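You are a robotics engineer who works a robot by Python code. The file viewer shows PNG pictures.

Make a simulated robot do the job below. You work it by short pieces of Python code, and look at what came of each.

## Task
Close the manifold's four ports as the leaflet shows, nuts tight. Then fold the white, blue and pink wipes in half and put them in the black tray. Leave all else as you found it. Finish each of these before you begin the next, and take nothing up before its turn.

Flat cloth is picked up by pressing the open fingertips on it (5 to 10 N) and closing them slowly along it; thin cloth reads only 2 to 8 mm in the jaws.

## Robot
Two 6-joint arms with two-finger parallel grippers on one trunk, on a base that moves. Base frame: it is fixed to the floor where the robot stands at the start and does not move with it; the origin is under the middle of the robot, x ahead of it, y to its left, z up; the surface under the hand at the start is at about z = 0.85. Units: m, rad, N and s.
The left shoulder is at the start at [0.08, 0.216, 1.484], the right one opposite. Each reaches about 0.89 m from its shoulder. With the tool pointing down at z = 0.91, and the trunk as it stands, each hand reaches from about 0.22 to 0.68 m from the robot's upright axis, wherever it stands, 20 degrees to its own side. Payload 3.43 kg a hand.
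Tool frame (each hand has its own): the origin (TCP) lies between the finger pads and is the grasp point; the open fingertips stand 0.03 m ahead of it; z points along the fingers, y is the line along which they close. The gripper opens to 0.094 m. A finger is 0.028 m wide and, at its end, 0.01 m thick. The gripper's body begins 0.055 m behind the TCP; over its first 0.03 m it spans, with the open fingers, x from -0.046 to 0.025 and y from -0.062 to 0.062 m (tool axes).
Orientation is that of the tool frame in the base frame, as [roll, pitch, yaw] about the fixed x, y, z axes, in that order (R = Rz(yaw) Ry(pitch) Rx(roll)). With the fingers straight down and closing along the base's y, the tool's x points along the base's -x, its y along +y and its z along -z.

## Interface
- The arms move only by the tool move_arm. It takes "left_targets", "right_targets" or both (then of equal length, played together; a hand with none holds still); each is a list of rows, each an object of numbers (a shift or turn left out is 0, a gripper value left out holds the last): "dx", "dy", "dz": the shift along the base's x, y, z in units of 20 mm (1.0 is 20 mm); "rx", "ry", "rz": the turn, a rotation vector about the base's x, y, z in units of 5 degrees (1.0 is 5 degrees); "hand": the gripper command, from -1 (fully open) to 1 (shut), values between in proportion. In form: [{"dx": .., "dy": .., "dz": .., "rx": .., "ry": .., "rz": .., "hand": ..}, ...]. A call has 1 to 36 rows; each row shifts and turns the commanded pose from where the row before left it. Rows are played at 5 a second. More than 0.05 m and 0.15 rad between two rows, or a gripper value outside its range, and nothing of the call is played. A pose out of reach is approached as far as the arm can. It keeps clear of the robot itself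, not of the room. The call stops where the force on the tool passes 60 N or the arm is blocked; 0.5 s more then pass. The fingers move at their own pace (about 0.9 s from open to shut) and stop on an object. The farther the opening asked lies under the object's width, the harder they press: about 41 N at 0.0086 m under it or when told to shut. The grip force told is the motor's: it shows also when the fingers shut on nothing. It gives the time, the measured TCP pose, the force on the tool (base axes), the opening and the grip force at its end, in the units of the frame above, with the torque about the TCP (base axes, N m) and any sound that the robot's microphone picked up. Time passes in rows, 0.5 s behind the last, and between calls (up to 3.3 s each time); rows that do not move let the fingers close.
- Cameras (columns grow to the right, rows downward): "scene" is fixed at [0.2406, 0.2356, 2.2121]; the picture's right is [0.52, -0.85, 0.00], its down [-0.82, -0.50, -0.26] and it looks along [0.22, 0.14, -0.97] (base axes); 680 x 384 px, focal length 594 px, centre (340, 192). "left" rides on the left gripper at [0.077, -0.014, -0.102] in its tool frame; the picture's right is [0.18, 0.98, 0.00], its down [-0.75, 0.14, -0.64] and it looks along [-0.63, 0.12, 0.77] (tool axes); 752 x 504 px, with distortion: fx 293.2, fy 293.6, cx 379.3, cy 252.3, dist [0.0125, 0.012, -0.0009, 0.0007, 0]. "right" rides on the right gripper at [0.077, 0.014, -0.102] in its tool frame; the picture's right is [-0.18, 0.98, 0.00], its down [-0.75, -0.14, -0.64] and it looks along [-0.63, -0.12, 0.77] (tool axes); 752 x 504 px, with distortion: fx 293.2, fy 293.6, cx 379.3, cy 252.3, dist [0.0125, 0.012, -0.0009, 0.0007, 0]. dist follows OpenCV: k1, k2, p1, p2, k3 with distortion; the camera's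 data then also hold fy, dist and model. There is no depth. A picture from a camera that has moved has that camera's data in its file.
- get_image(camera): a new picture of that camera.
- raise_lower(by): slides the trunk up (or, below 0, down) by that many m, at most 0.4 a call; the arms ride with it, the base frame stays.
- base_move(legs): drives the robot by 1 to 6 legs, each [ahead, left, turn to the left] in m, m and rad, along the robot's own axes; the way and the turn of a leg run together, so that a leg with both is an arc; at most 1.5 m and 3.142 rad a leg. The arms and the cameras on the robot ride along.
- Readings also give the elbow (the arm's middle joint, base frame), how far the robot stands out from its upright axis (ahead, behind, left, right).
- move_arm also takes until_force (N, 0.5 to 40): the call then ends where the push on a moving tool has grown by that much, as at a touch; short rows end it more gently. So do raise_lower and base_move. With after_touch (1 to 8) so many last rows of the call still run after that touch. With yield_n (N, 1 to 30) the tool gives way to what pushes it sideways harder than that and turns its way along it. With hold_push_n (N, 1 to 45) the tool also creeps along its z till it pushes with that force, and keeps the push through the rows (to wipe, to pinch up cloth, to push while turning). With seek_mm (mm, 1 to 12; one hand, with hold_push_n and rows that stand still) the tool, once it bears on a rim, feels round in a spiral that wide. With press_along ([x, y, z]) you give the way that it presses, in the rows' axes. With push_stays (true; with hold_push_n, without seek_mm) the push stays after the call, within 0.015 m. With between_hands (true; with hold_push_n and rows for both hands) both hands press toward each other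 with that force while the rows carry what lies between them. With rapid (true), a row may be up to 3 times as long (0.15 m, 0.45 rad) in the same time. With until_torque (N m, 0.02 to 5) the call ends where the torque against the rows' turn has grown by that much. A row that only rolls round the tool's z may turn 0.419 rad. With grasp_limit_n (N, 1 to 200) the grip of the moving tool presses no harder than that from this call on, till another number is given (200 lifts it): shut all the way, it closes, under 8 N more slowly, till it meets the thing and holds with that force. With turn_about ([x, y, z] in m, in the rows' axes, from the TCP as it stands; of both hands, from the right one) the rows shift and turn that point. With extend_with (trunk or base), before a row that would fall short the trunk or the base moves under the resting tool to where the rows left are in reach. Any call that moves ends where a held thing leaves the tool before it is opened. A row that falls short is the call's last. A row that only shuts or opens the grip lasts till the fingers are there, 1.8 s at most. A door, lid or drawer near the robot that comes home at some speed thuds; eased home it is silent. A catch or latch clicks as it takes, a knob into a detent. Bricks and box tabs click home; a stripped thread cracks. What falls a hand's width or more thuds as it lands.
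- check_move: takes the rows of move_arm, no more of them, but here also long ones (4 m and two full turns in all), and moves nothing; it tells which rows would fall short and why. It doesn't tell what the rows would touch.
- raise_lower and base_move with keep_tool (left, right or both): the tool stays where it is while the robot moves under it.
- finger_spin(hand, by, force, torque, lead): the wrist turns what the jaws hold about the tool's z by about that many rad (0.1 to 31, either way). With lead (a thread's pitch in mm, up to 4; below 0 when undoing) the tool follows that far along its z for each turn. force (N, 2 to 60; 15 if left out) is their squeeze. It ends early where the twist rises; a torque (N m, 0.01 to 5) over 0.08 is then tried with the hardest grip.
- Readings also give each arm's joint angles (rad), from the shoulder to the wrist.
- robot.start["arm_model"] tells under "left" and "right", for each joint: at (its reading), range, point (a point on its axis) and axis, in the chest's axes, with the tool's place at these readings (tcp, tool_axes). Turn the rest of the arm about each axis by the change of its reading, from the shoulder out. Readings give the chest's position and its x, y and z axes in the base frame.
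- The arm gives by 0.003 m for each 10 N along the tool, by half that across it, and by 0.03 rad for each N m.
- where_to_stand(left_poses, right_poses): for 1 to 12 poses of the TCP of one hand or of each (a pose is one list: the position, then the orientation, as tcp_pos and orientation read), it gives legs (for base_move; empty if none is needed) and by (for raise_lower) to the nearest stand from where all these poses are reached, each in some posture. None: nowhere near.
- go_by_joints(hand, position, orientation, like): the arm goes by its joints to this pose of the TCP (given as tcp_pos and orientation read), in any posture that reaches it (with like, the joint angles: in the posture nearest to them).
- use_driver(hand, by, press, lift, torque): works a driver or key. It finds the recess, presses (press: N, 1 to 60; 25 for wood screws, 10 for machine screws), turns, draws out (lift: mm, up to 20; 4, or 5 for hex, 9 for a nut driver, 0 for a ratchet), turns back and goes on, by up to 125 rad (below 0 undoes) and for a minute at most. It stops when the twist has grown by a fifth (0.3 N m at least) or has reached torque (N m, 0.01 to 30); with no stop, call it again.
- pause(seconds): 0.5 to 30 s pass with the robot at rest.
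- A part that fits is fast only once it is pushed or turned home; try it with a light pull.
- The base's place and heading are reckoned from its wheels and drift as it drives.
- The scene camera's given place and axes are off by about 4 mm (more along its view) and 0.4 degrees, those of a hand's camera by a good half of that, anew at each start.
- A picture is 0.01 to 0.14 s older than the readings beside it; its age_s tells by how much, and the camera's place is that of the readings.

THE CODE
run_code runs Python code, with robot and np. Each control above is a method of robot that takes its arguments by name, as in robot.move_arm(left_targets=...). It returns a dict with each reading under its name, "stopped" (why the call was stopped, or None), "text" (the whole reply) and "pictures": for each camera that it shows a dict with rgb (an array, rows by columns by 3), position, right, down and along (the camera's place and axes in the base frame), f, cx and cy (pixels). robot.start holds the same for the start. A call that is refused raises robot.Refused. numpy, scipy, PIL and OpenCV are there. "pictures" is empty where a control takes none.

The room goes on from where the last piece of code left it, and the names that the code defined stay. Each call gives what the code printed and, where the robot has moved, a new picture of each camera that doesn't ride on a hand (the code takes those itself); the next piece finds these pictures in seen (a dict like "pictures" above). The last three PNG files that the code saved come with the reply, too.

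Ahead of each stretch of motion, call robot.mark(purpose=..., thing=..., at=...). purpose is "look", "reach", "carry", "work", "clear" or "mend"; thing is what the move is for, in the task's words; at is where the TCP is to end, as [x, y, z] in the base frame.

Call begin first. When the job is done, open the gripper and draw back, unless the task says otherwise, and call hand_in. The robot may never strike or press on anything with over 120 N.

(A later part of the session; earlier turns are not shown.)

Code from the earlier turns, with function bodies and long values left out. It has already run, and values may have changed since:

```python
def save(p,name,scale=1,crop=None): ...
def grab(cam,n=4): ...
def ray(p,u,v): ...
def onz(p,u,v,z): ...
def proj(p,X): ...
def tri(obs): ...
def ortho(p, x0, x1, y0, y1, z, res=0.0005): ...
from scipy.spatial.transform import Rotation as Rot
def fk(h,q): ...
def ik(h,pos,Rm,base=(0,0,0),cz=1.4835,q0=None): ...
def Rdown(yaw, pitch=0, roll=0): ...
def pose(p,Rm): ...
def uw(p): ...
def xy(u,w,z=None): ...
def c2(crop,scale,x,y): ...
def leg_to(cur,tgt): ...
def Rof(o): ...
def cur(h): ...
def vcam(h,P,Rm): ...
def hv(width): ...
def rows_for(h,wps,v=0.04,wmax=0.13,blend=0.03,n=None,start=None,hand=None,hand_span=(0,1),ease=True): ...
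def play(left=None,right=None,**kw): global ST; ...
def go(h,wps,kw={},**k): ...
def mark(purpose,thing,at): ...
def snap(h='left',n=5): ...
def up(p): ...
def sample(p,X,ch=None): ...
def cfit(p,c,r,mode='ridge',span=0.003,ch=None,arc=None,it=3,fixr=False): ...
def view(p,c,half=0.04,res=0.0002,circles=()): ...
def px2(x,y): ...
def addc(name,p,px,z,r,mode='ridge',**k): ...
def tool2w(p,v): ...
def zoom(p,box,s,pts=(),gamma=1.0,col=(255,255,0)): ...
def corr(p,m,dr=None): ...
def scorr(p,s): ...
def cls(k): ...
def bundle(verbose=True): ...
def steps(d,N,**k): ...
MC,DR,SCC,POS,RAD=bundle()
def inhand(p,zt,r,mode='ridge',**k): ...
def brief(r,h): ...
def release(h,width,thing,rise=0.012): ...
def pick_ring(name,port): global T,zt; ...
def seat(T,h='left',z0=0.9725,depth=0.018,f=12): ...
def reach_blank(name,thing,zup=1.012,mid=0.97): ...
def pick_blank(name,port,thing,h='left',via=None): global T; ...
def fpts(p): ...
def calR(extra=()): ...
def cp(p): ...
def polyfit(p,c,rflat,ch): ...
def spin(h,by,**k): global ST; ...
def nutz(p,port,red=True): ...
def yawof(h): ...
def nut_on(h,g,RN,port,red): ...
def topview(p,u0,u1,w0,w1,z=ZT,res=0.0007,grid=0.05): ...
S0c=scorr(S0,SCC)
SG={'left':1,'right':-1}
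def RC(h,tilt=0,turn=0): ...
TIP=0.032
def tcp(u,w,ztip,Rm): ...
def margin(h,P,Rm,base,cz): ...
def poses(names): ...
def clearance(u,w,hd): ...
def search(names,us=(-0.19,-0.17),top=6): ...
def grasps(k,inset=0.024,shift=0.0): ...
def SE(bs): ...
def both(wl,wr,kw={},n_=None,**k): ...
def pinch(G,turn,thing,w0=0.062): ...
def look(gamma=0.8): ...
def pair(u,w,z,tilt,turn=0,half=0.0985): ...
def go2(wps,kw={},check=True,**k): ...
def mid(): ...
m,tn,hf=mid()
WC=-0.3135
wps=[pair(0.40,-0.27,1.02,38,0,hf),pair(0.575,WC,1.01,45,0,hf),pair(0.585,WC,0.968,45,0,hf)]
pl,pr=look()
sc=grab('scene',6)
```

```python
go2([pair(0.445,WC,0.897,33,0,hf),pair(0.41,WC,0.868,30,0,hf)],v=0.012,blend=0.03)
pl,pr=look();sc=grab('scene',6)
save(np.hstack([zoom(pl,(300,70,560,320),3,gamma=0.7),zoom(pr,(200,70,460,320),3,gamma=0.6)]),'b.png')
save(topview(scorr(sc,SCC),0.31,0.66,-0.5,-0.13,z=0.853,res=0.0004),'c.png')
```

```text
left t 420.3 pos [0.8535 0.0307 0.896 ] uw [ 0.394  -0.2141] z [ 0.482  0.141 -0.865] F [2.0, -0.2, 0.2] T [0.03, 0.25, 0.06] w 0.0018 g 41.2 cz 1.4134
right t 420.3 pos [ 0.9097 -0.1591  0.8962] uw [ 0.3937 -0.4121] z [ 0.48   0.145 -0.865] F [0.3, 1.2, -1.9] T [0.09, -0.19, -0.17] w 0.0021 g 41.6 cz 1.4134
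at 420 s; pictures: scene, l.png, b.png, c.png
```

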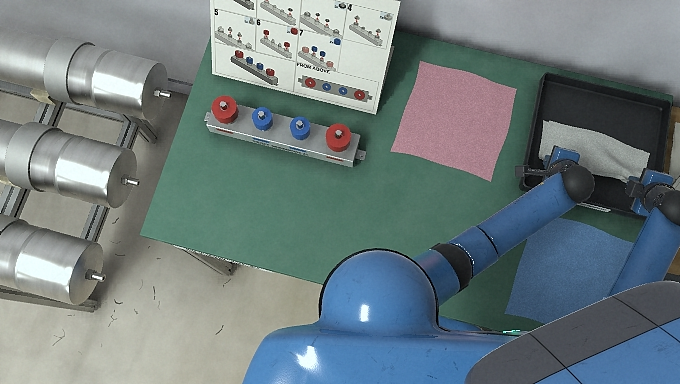

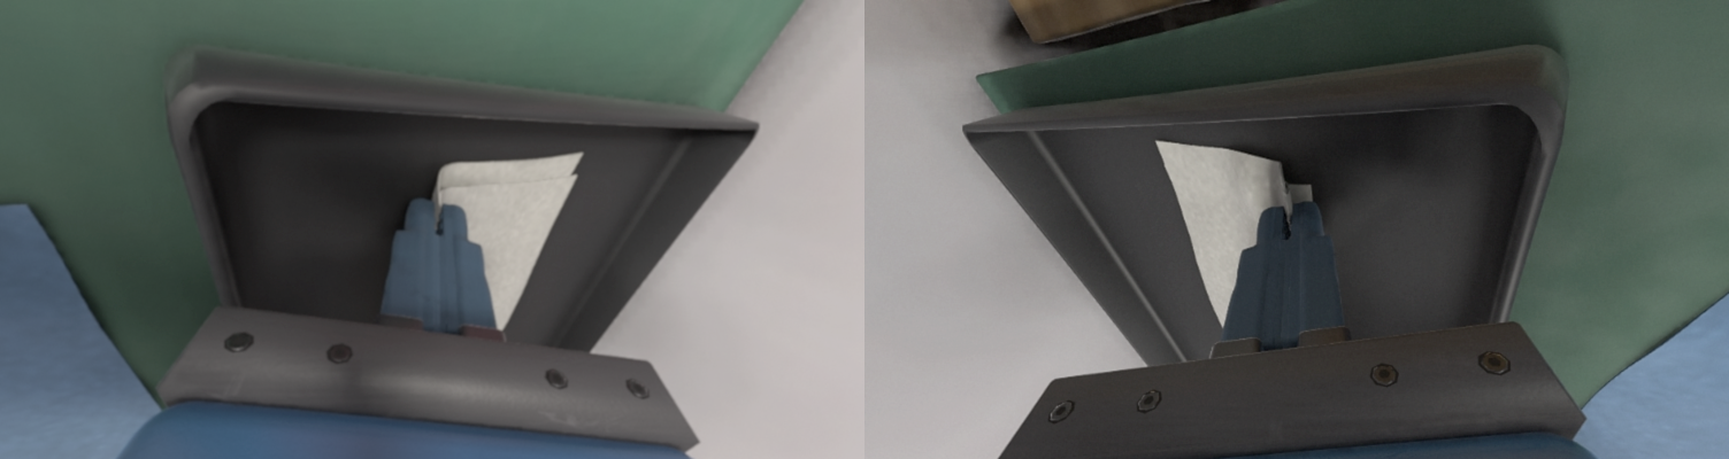

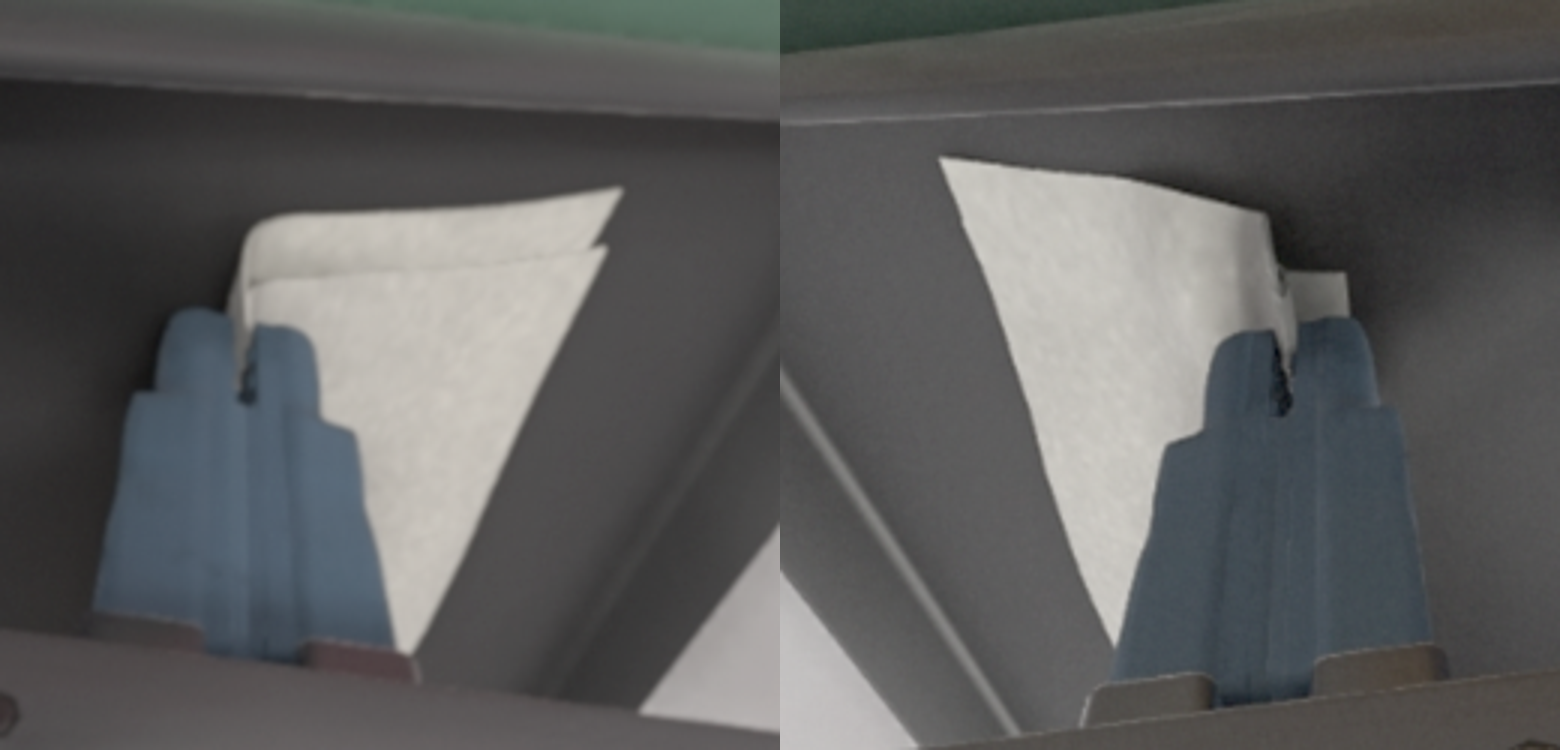

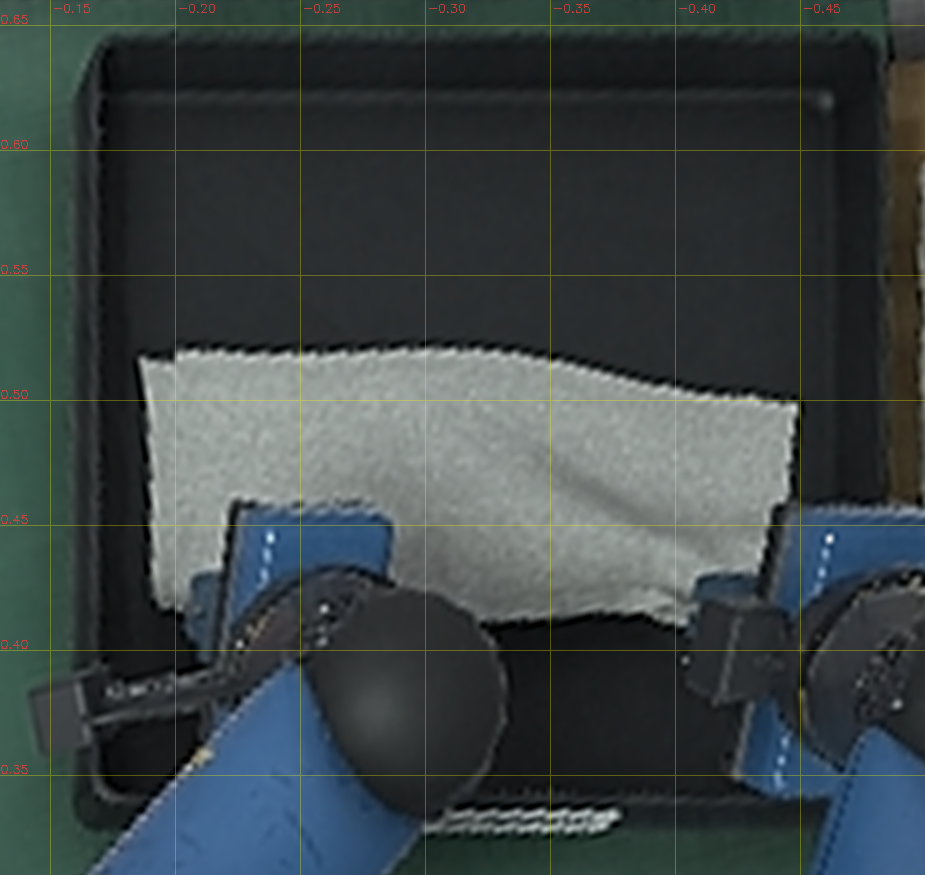

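```python
wps=[pair(0.425,WC,0.96,30,0,hf),pair(0.39,WC,1.025,30,0,hf),pair(0.295,WC,1.02,28,0,hf),pair(0.295,WC,0.982,25,0,hf)]
mark('mend','white wipe',wps[-1]['left'][0])
go2(wps,v=0.024,blend=0.04)
pl,pr=look();sc=grab('scene',6)
save(np.hstack([zoom(x,(250,50,510,300),3,gamma=0.7) for x in (pl,pr)]),'b.png')
```

```text
left t 423.7 pos [ 0.746  -0.0011  1.0107] uw [ 0.2819 -0.2139] z [ 0.401  0.123 -0.908] F [0.0, 0.1, 2.1] T [-0.17, -0.08, -0.1] w 0.0018 g 41.8 cz 1.4134
right t 423.7 pos [ 0.8024 -0.1914  1.0112] uw [ 0.2817 -0.4124] z [ 0.406  0.124 -0.905] F [-0.5, -0.1, -2.1] T [0.13, -0.45, 0.1] w 0.0021 g 40.5 cz 1.4134
at 424 s; pictures: scene, l.png, b.png
```

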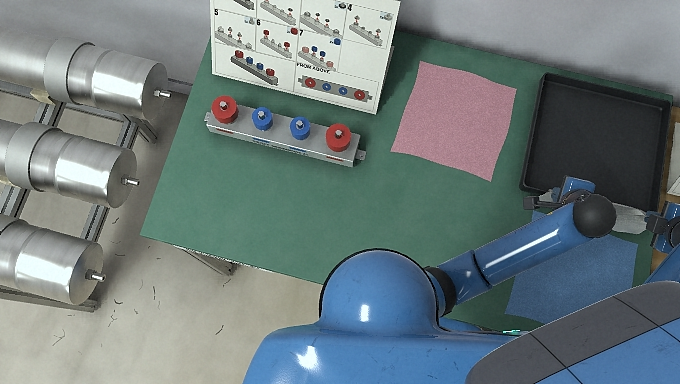

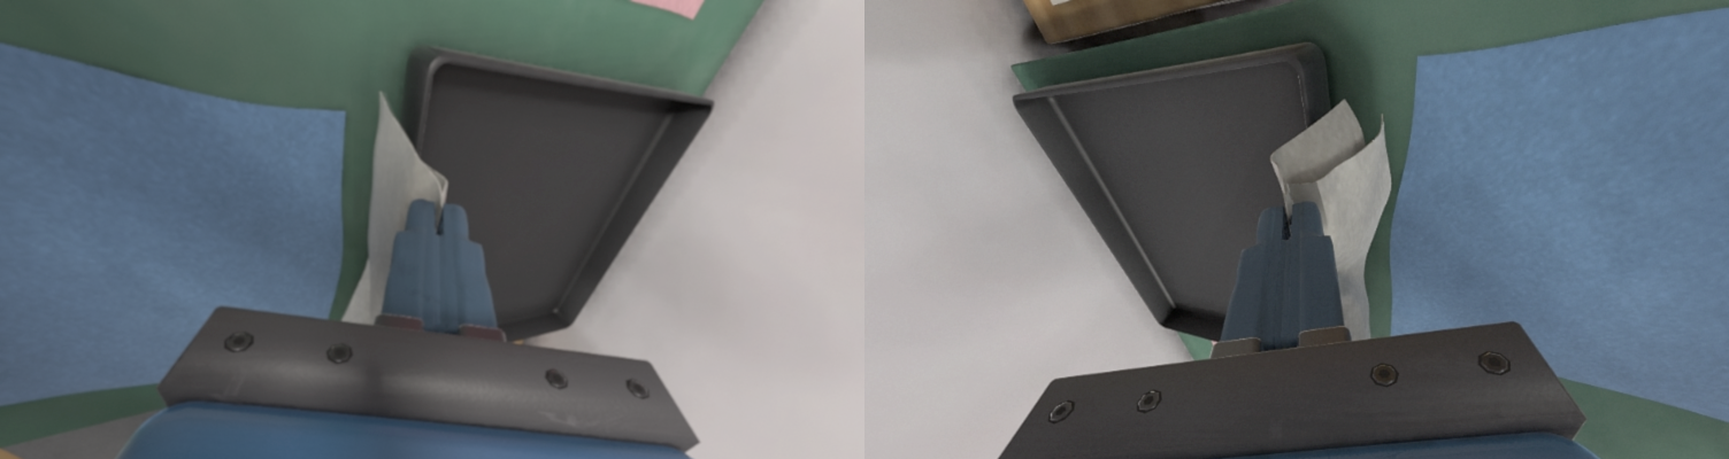

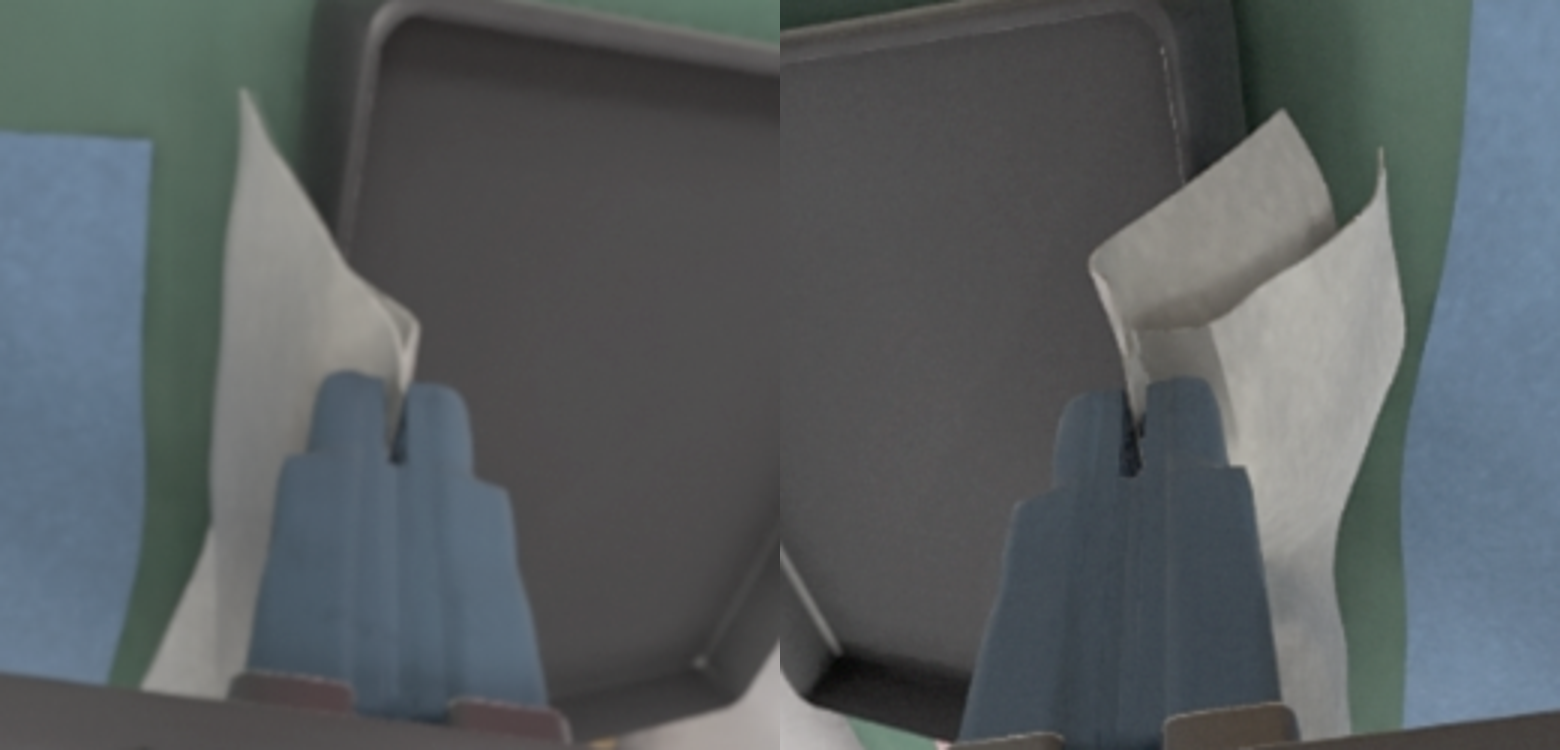

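```python
def sweep(uend,zend,thing,tilt=25,purpose='carry'):
    wps=[pair(0.335,WC,0.972,22,0,hf),pair(0.372,WC,0.935,20,0,hf),pair(0.41,WC,0.905,20,0,hf),pair(uend-0.03,WC,zend+0.012,tilt-2,0,hf),pair(uend,WC,zend,tilt,0,hf)]
    mark(purpose,thing,wps[-1]['left'][0]);go2(wps,v=0.014,blend=0.02)
def traylook():
    global sc
    pl=snap('left');pr=snap('right');sc=grab('scene',6)
    save(np.hstack([zoom(pl,(180,50,500,320),3,gamma=0.7),zoom(pr,(260,50,580,320),3,gamma=0.7)]),'b.png',0.9)
    save(topview(scorr(sc,SCC),0.31,0.66,-0.5,-0.13,z=0.853,res=0.0004),'c.png');return pl,pr
sweep(0.50,0.866,'white wipe',28)
pl,pr=traylook()
```

```text
left t 428.6 pos [0.9408 0.0559 0.8952] uw [ 0.4849 -0.2149] z [ 0.447  0.135 -0.884] F [-0.1, -1.6, -0.7] T [0.07, -0.13, 0.11] w 0.0018 g 41.5 cz 1.4134
right t 428.6 pos [ 0.9979 -0.1335  0.8938] uw [ 0.4856 -0.4127] z [ 0.446  0.132 -0.885] F [-0.8, 1.4, -2.6] T [-0.15, -0.37, -0.12] w 0.0021 g 41.4 cz 1.4134
at 429 s; pictures: scene, b.png, c.png
```

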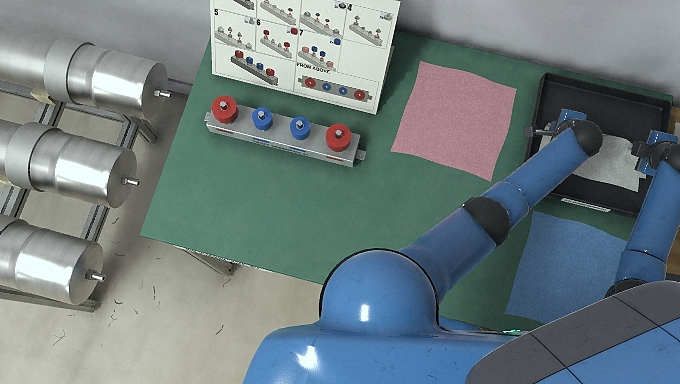

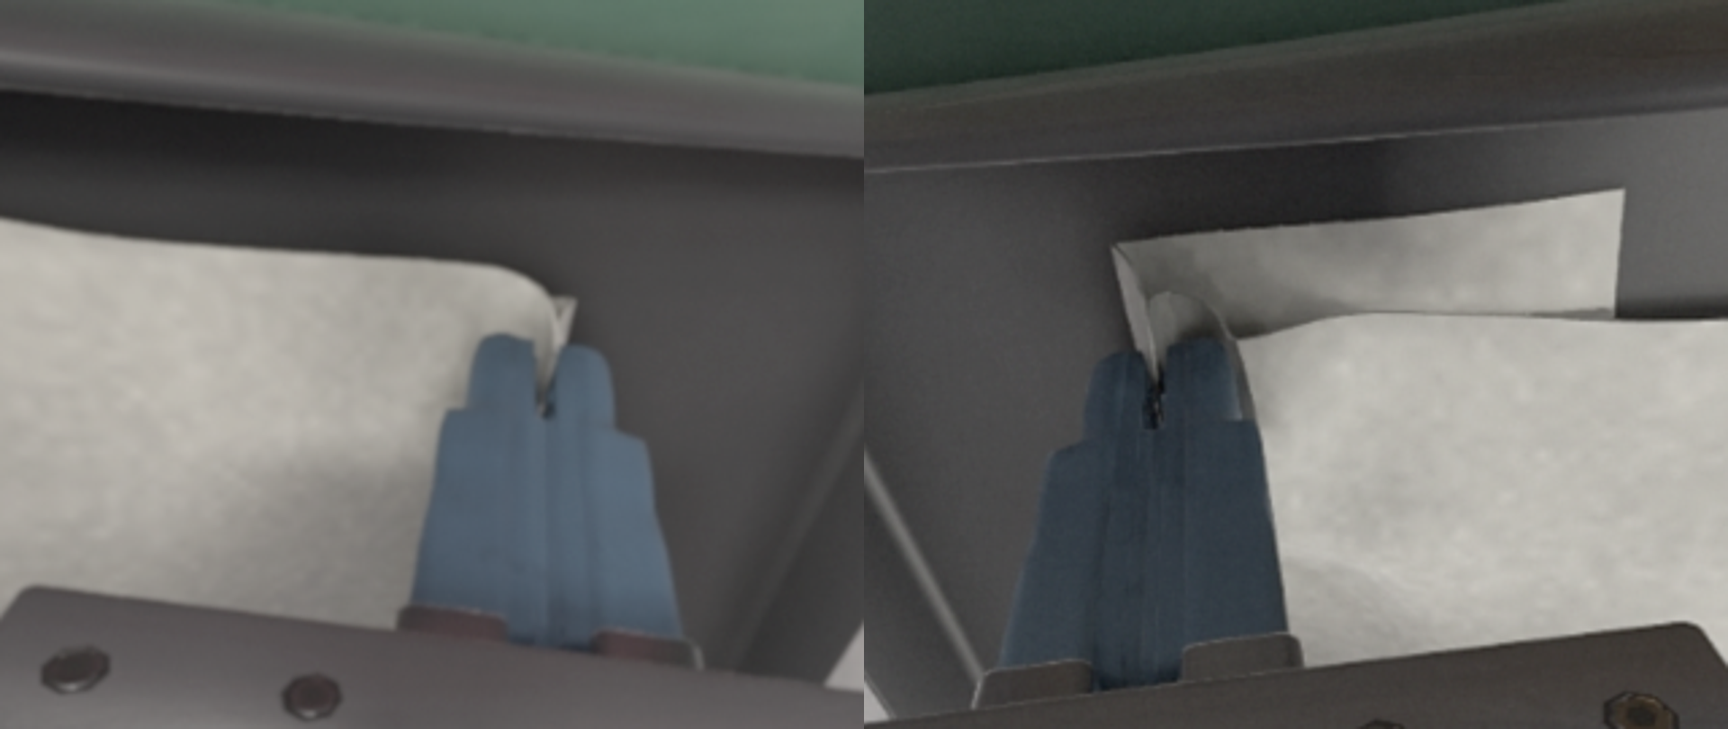

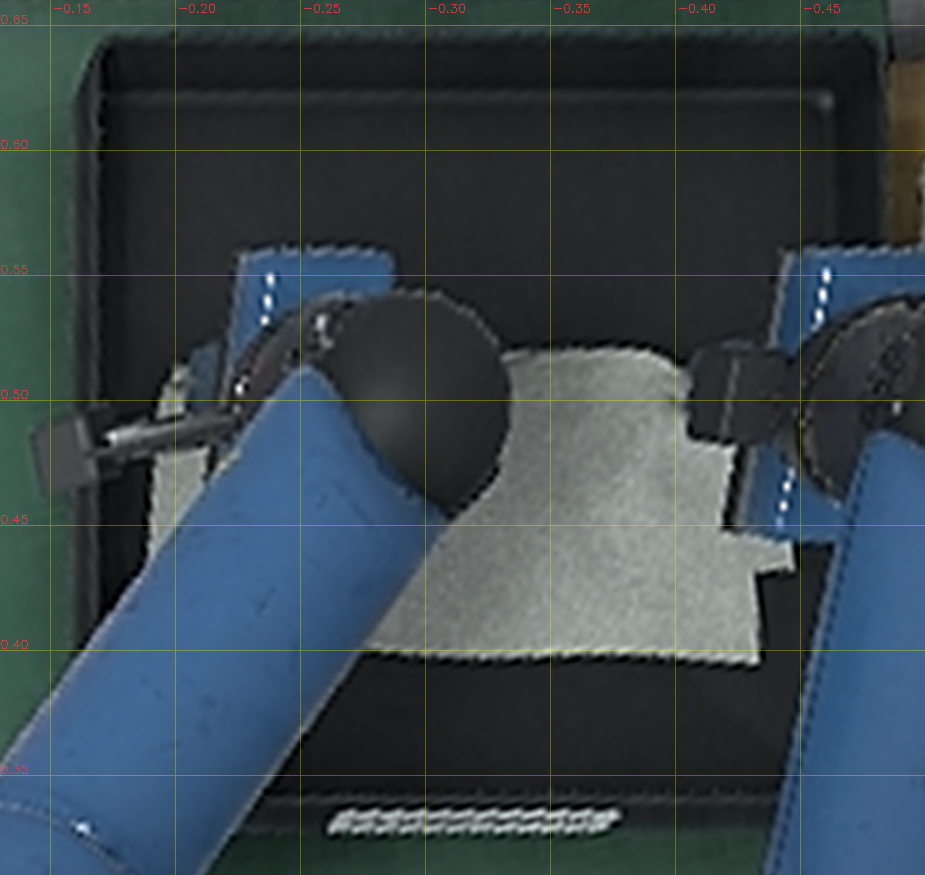

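```python
wps=[pair(0.515,WC,0.93,34,0,hf),pair(0.56,WC,0.992,43,0,hf),pair(0.592,WC,0.98,47,0,hf)]
mark('mend','white wipe',wps[-1]['left'][0])
go2(wps,v=0.018,blend=0.03)
pl,pr=look();sc=grab('scene',6)
save(np.hstack([zoom(x,(230,50,550,300),3,gamma=0.7) for x in (pl,pr)]),'b.png',0.9)
save(topview(scorr(sc,SCC),0.4,0.72,-0.5,-0.13,z=0.865,res=0.0004),'c.png')
```

```text
left t 431.5 pos [1.0212 0.08   1.0012] uw [ 0.5688 -0.2147] z [ 0.707  0.208 -0.676] F [-0.2, -0.1, -0.4] T [0.23, -0.11, -0.11] w 0.0018 g 41.0 cz 1.4134
right t 431.5 pos [ 1.0769 -0.1094  1.0019] uw [ 0.5681 -0.4122] z [ 0.706  0.204 -0.678] F [2.2, 1.0, -2.4] T [0.0, -0.23, -0.25] w 0.0021 g 40.9 cz 1.4134
at 433 s; pictures: scene, l.png, b.png, c.png
```

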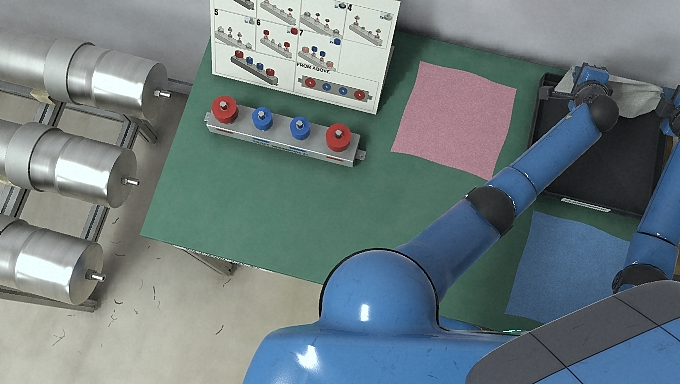

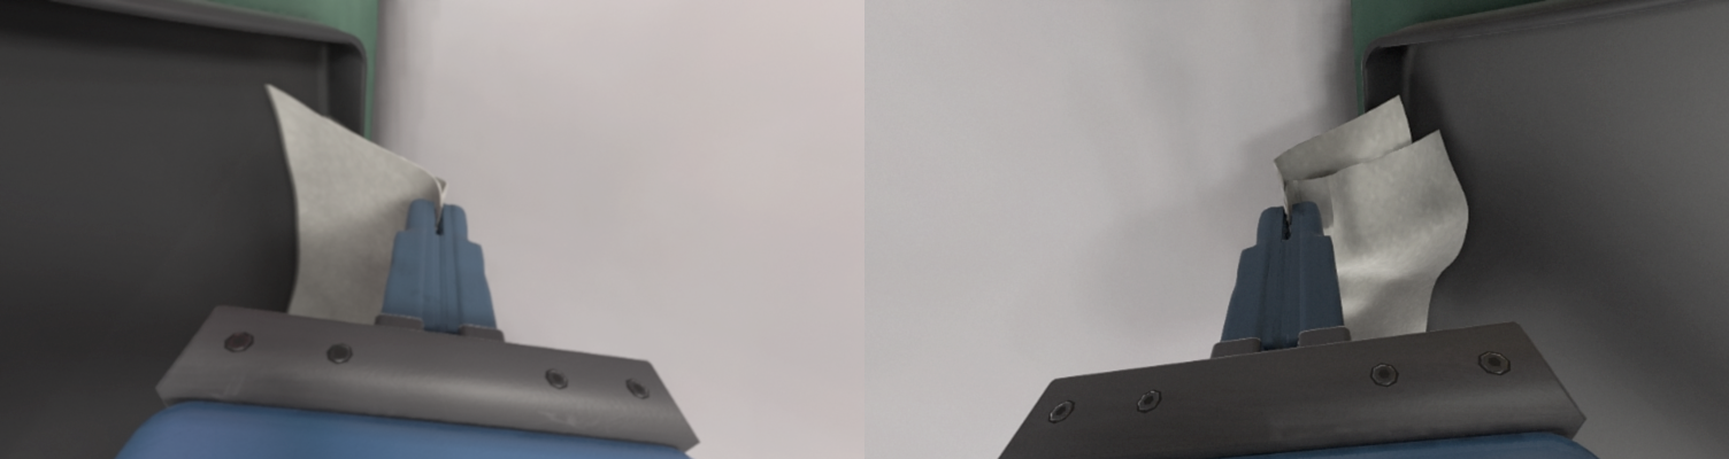

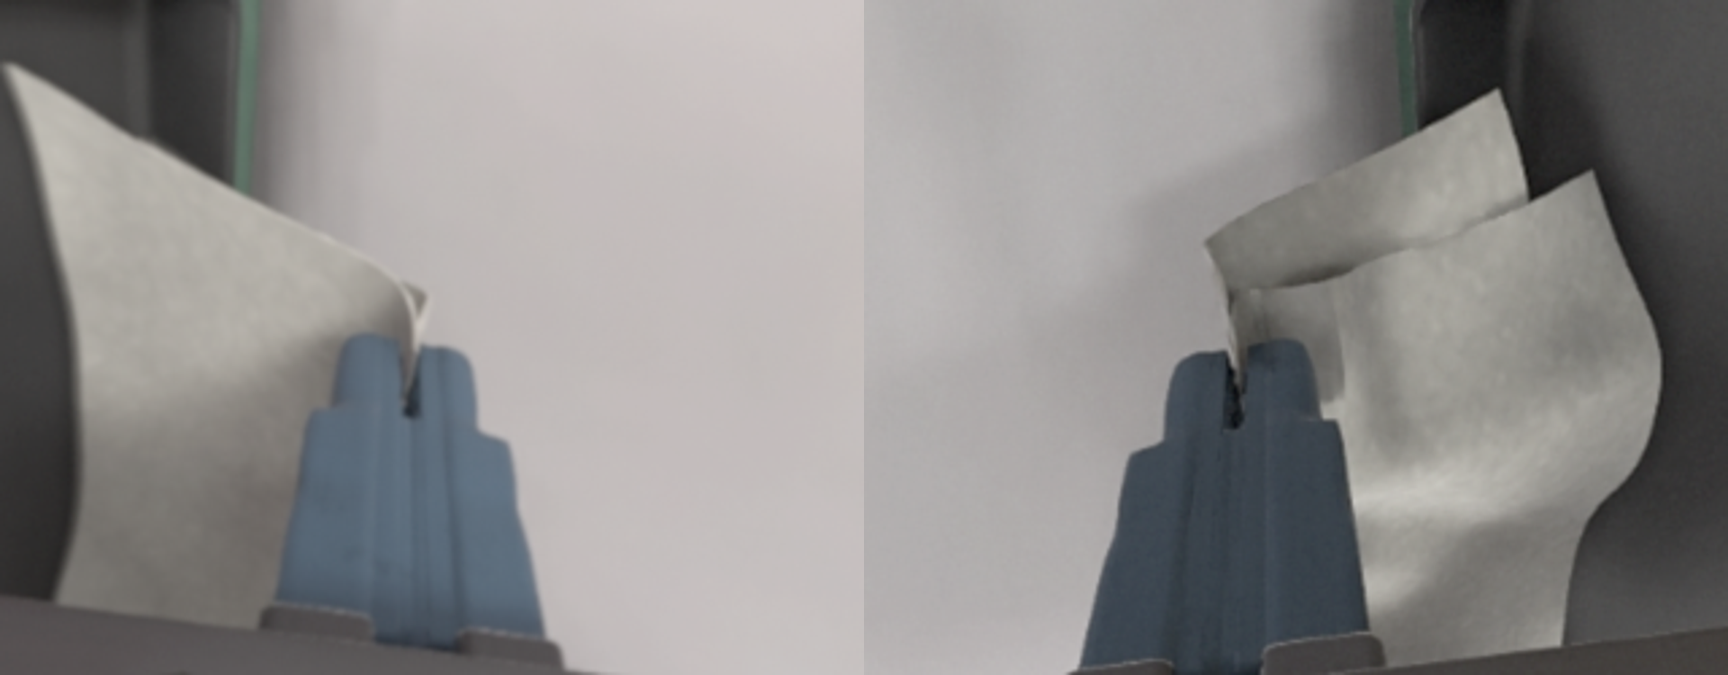

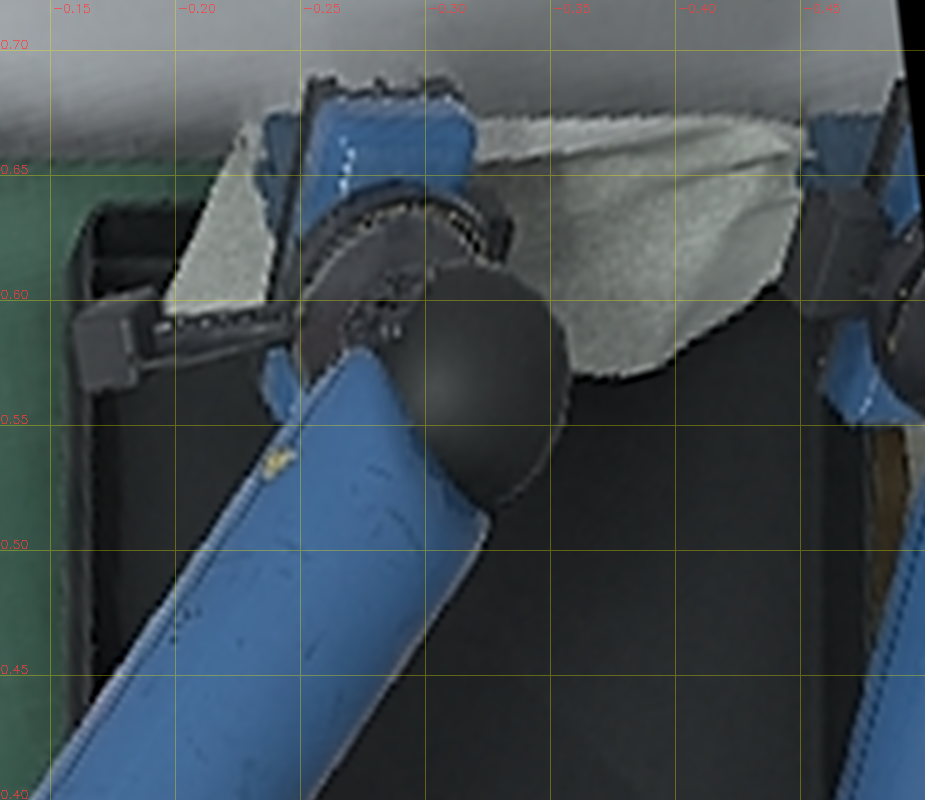

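```python
def stroke(pts,w=None):
    """one row per point (u, z, tilt) of the fingertips"""
    out={}
    for h in SG:
        P,Rm=cur(h);rows=[]
        for u,z,tl in pts:
            P2,R2=pair(u,WC if w is None else w,z,tl,0,hf)[h];d=(P2-P)/0.02;rv=np.degrees(Rot.from_matrix(R2@Rm.T).as_rotvec())/5
            rows.append(dict(zip(('dx','dy','dz','rx','ry','rz'),map(float,np.r_[d,rv]))));P,Rm=P2,R2
        out[h]=rows
    return out
pts=[(0.560,0.966,46),(0.526,0.951,44),(0.498,0.934,42),(0.476,0.915,39),(0.458,0.896,36),(0.444,0.881,34),(0.434,0.871,33),(0.428,0.867,32)]
rows=stroke(pts);print(robot.check_move(left_targets=rows['left'],right_targets=rows['right'])['text'])
mark('carry','white wipe',pair(0.428,WC,0.867,32,0,hf)['left'][0])
play(**rows)
pl=snap('left');pr=snap('right');sc=grab('scene',6)
save(np.hstack([zoom(pl,(300,70,560,320),3,gamma=0.7),zoom(pr,(200,70,460,320),3,gamma=0.6)]),'b.png')
save(topview(scorr(sc,SCC),0.31,0.66,-0.5,-0.13,z=0.853,res=0.0004),'c.png')
```

```text
every row is in reach
left t 434.7 pos [0.8698 0.035  0.8941] uw [ 0.4109 -0.2147] z [ 0.504  0.151 -0.85 ] F [1.7, -1.0, 0.3] T [0.26, 0.18, -0.07] w 0.0018 g 40.5 cz 1.4133
right t 434.7 pos [ 0.9264 -0.155   0.8941] uw [ 0.4109 -0.4129] z [ 0.503  0.155 -0.85 ] F [-0.6, 1.2, -2.8] T [0.07, -0.35, -0.06] w 0.0021 g 40.7 cz 1.4133
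at 435 s; pictures: scene, b.png, c.png
```

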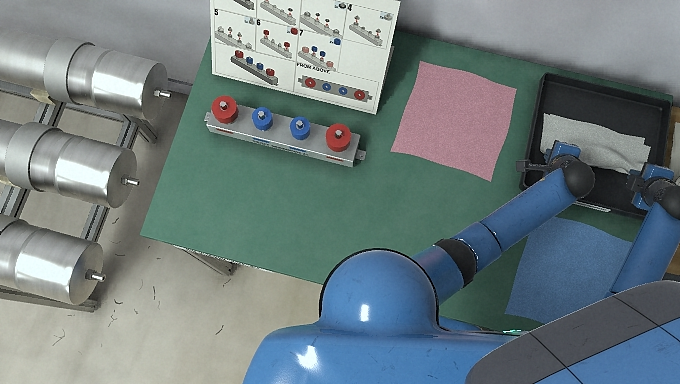

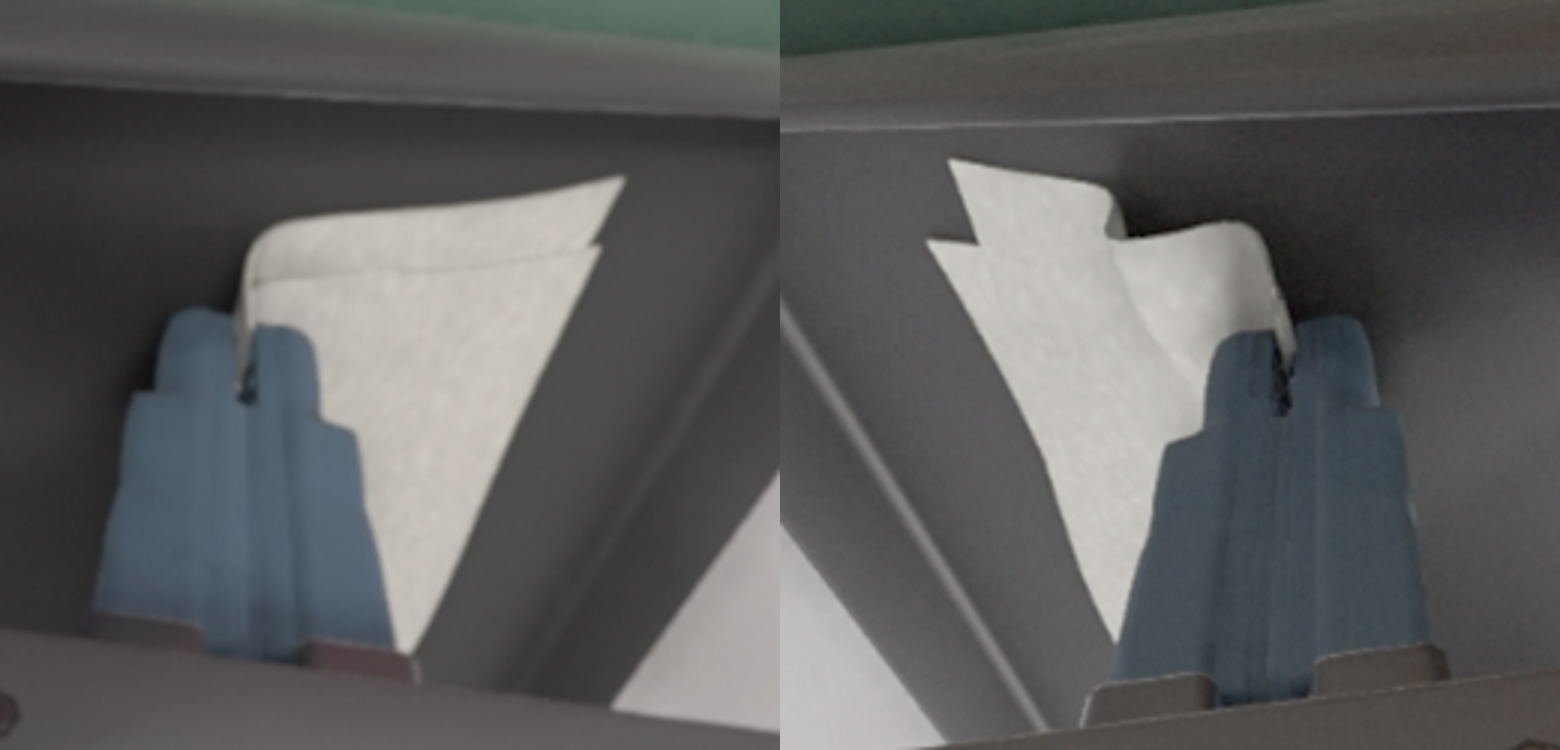

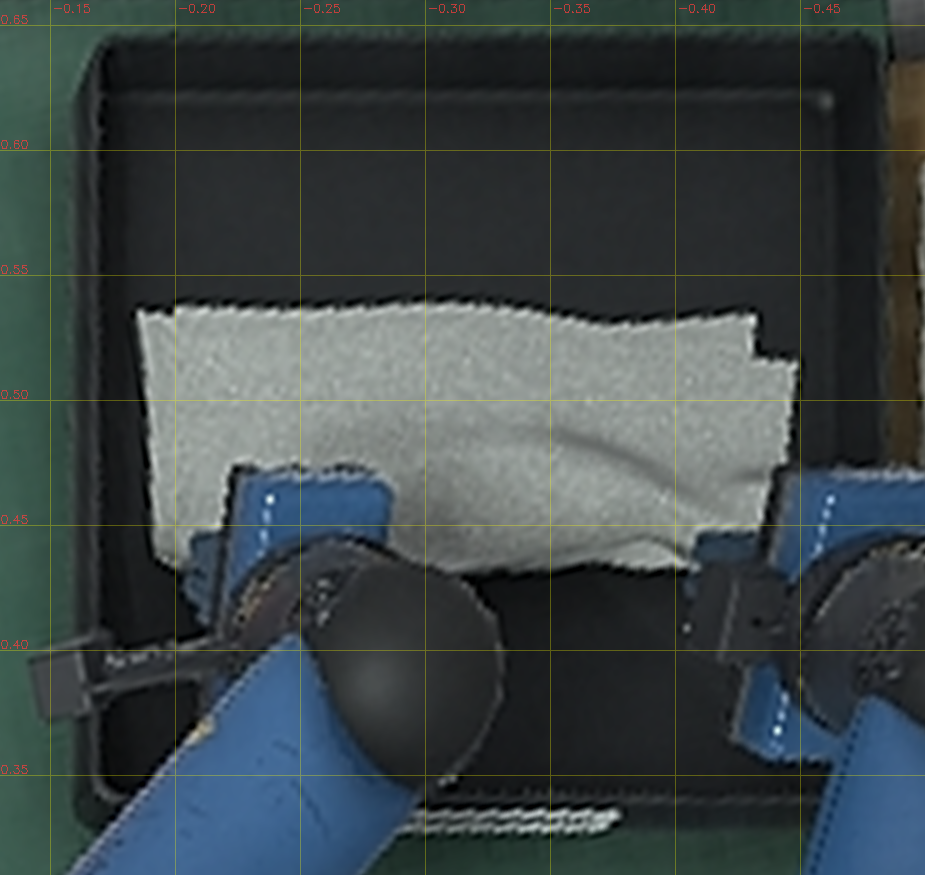

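```python
def letgo_and_reach(thing,nxt,G,turn,w0=0.062,zh=0.893,via=()):
    m,tn,hf_=mid();zt=(cur('left')[0]+TIP*cur('left')[1][:,2])[2]
    mark('clear',thing,pair(m[0]-0.025,m[1],zt+0.035,32,0,hf_)['left'][0])
    play(left=[{'hand':hv(0.024)}],right=[{'hand':hv(0.024)}])
    end={h:(tcp(*G[h],zh,RC(h,0,turn)),RC(h,0,turn)) for h in SG}
    mark('reach',nxt,xy(*G['left'],0.881))
    go2([pair(m[0]-0.028,m[1],zt+0.035,32,0,hf_),*via,end],v=0.028,blend=0.03,hand=hv(w0),hand_span=(0.45,1))
G,turn=grasps('blue',inset=0.028);print(G,turn)
letgo_and_reach('white wipe','blue wipe',G,turn,via=[pair(0.35,WC,0.935,26,-1,hf),pair(0.22,WC,0.918,10,-3,hf)])
pl=snap('left');pr=snap('right');sc=grab('scene',8)
save(np.hstack([topview(cp(x),-0.02,0.34,-0.51,-0.13,res=0.0005) for x in (pl,pr)]),'a.png')
save(topview(scorr(sc,SCC),0.31,0.66,-0.5,-0.13,z=0.853,res=0.0004),'c.png')
```

```text
{'left': array([ 0.1615, -0.2224]), 'right': array([ 0.1475, -0.4151])} -4.1429616931392985
left t 435.6 pos [0.8701 0.035  0.8938] uw [ 0.4111 -0.2147] z [ 0.504  0.151 -0.85 ] F [1.3, -0.6, 0.8] T [0.16, 0.18, -0.01] w 0.0239 g 0.1 cz 1.4133
right t 435.6 pos [ 0.9267 -0.155   0.8937] uw [ 0.4112 -0.413 ] z [ 0.503  0.155 -0.85 ] F [-0.3, 1.0, -3.0] T [0.07, -0.33, -0.05] w 0.0239 g 0.1 cz 1.4133
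left t 438.8 pos [ 0.6322 -0.0436  0.9256] uw [ 0.1607 -0.2222] z [ 0.002 -0.002 -1.   ] F [0.9, -1.8, 0.3] T [0.28, 0.05, -0.12] w 0.0619 g 0.1 cz 1.4134
right t 438.8 pos [ 0.6746 -0.2323  0.9257] uw [ 0.1475 -0.4151] z [-0.002 -0.    -1.   ] F [0.2, 0.7, -0.7] T [-0.03, -0.15, 0.0] w 0.0619 g 0.1 cz 1.4134
at 439 s; pictures: scene, a.png, c.png
```

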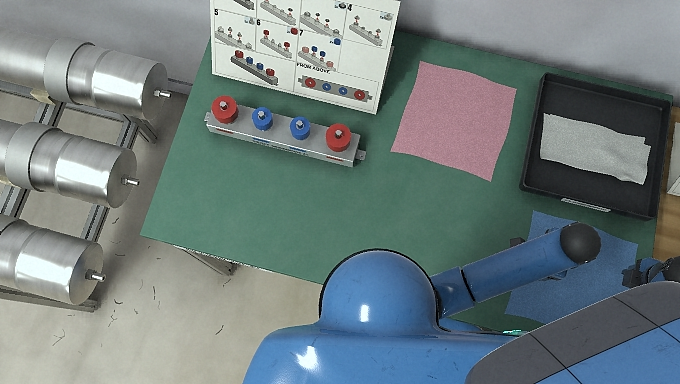

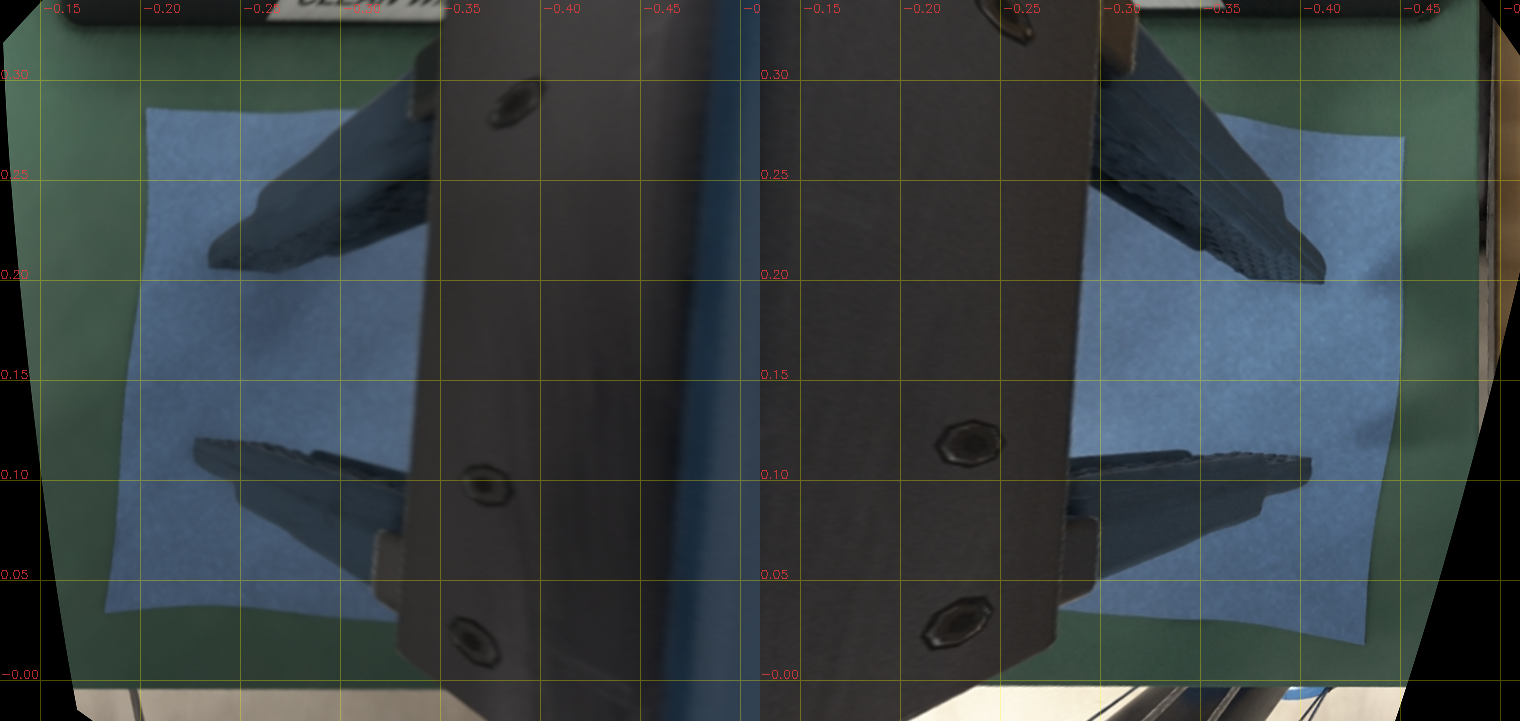

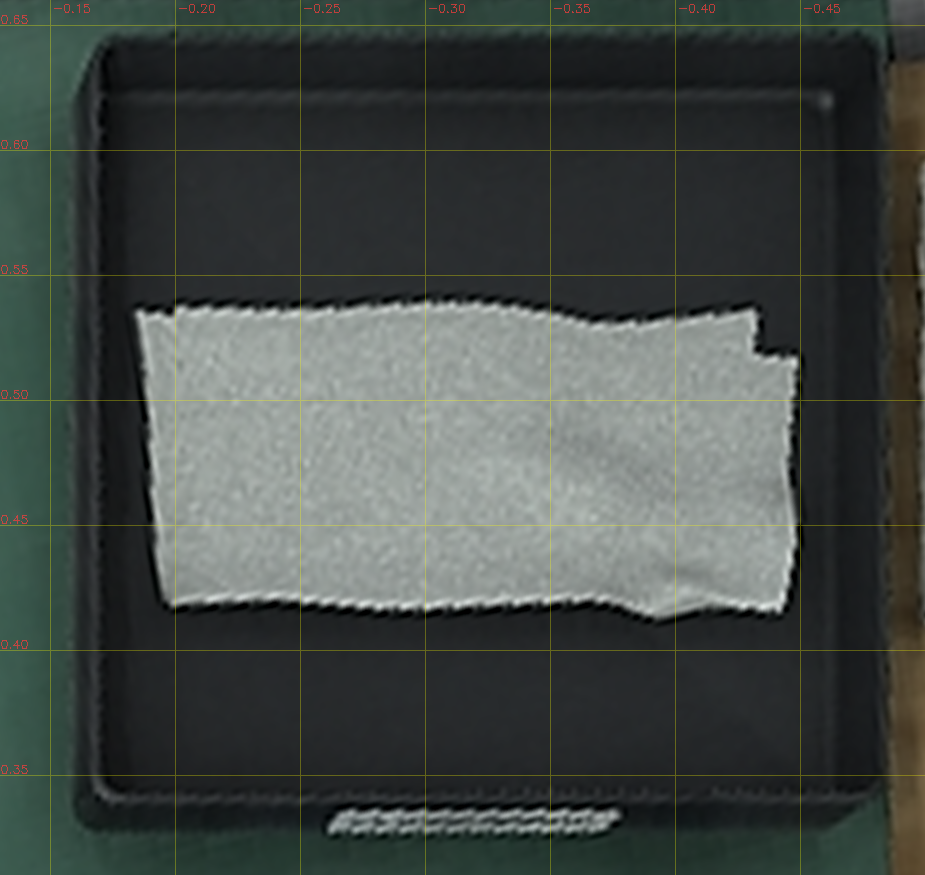

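```python
def pinch(G,turn,thing,w0=0.046):
    rl,rr=both([(xy(*G['left'],0.8835),RC('left',0,turn))],[(xy(*G['right'],0.8835),RC('right',0,turn))],v=0.018,hand=hv(w0))
    play(left=rl,right=rr)
    mark('work',thing,xy(*G['left'],0.881))
    rows=[{'dx':0}]*3+[{'hand':float(x)} for x in np.linspace(hv(w0),1,10)[1:]]+[{'hand':1.0}]*2
    play(left=rows,right=[dict(x) for x in rows],hold_push_n=7,grasp_limit_n=200)
G={'left':np.array([0.1603,-0.221]),'right':np.array([0.1478,-0.419])};turn=-3.8
pinch(G,turn,'blue wipe')
pl=snap('left');pr=snap('right')
save(np.hstack([topview(cp(x),-0.02,0.34,-0.51,-0.13,res=0.0005) for x in (pl,pr)]),'a.png')
save(np.hstack([zoom(x,(300,120,460,260),5,gamma=0.6) for x in (pl,pr)]),'b.png')
```

```text
left t 440.2 pos [ 0.6316 -0.0424  0.8829] uw [ 0.1605 -0.2209] z [ 0.  0. -1.] F [0.3, -1.0, 1.3] T [0.15, 0.02, -0.12] w 0.046 g 0.0 cz 1.4134
right t 440.2 pos [ 0.6763 -0.2362  0.8831] uw [ 0.148  -0.4194] z [-0.002 -0.    -1.   ] F [-0.1, 1.3, -1.3] T [-0.21, -0.16, 0.11] w 0.046 g 0.0 cz 1.4134
left t 445.3 pos [ 0.6308 -0.0429  0.8813] uw [ 0.1596 -0.2211] z [ 0.004 -0.001 -1.   ] F [0.3, -0.7, 7.9] T [0.3, -0.11, -0.03] w 0.0018 g 41.0 cz 1.4134
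right t 445.3 pos [ 0.6743 -0.2355  0.8813] uw [ 0.1463 -0.4181] z [ 0.003 -0.005 -1.   ] F [-2.8, 2.2, 5.0] T [-0.19, 0.02, -0.06] w 0.0021 g 41.5 cz 1.4134
at 445 s; pictures: scene, a.png, b.png
```

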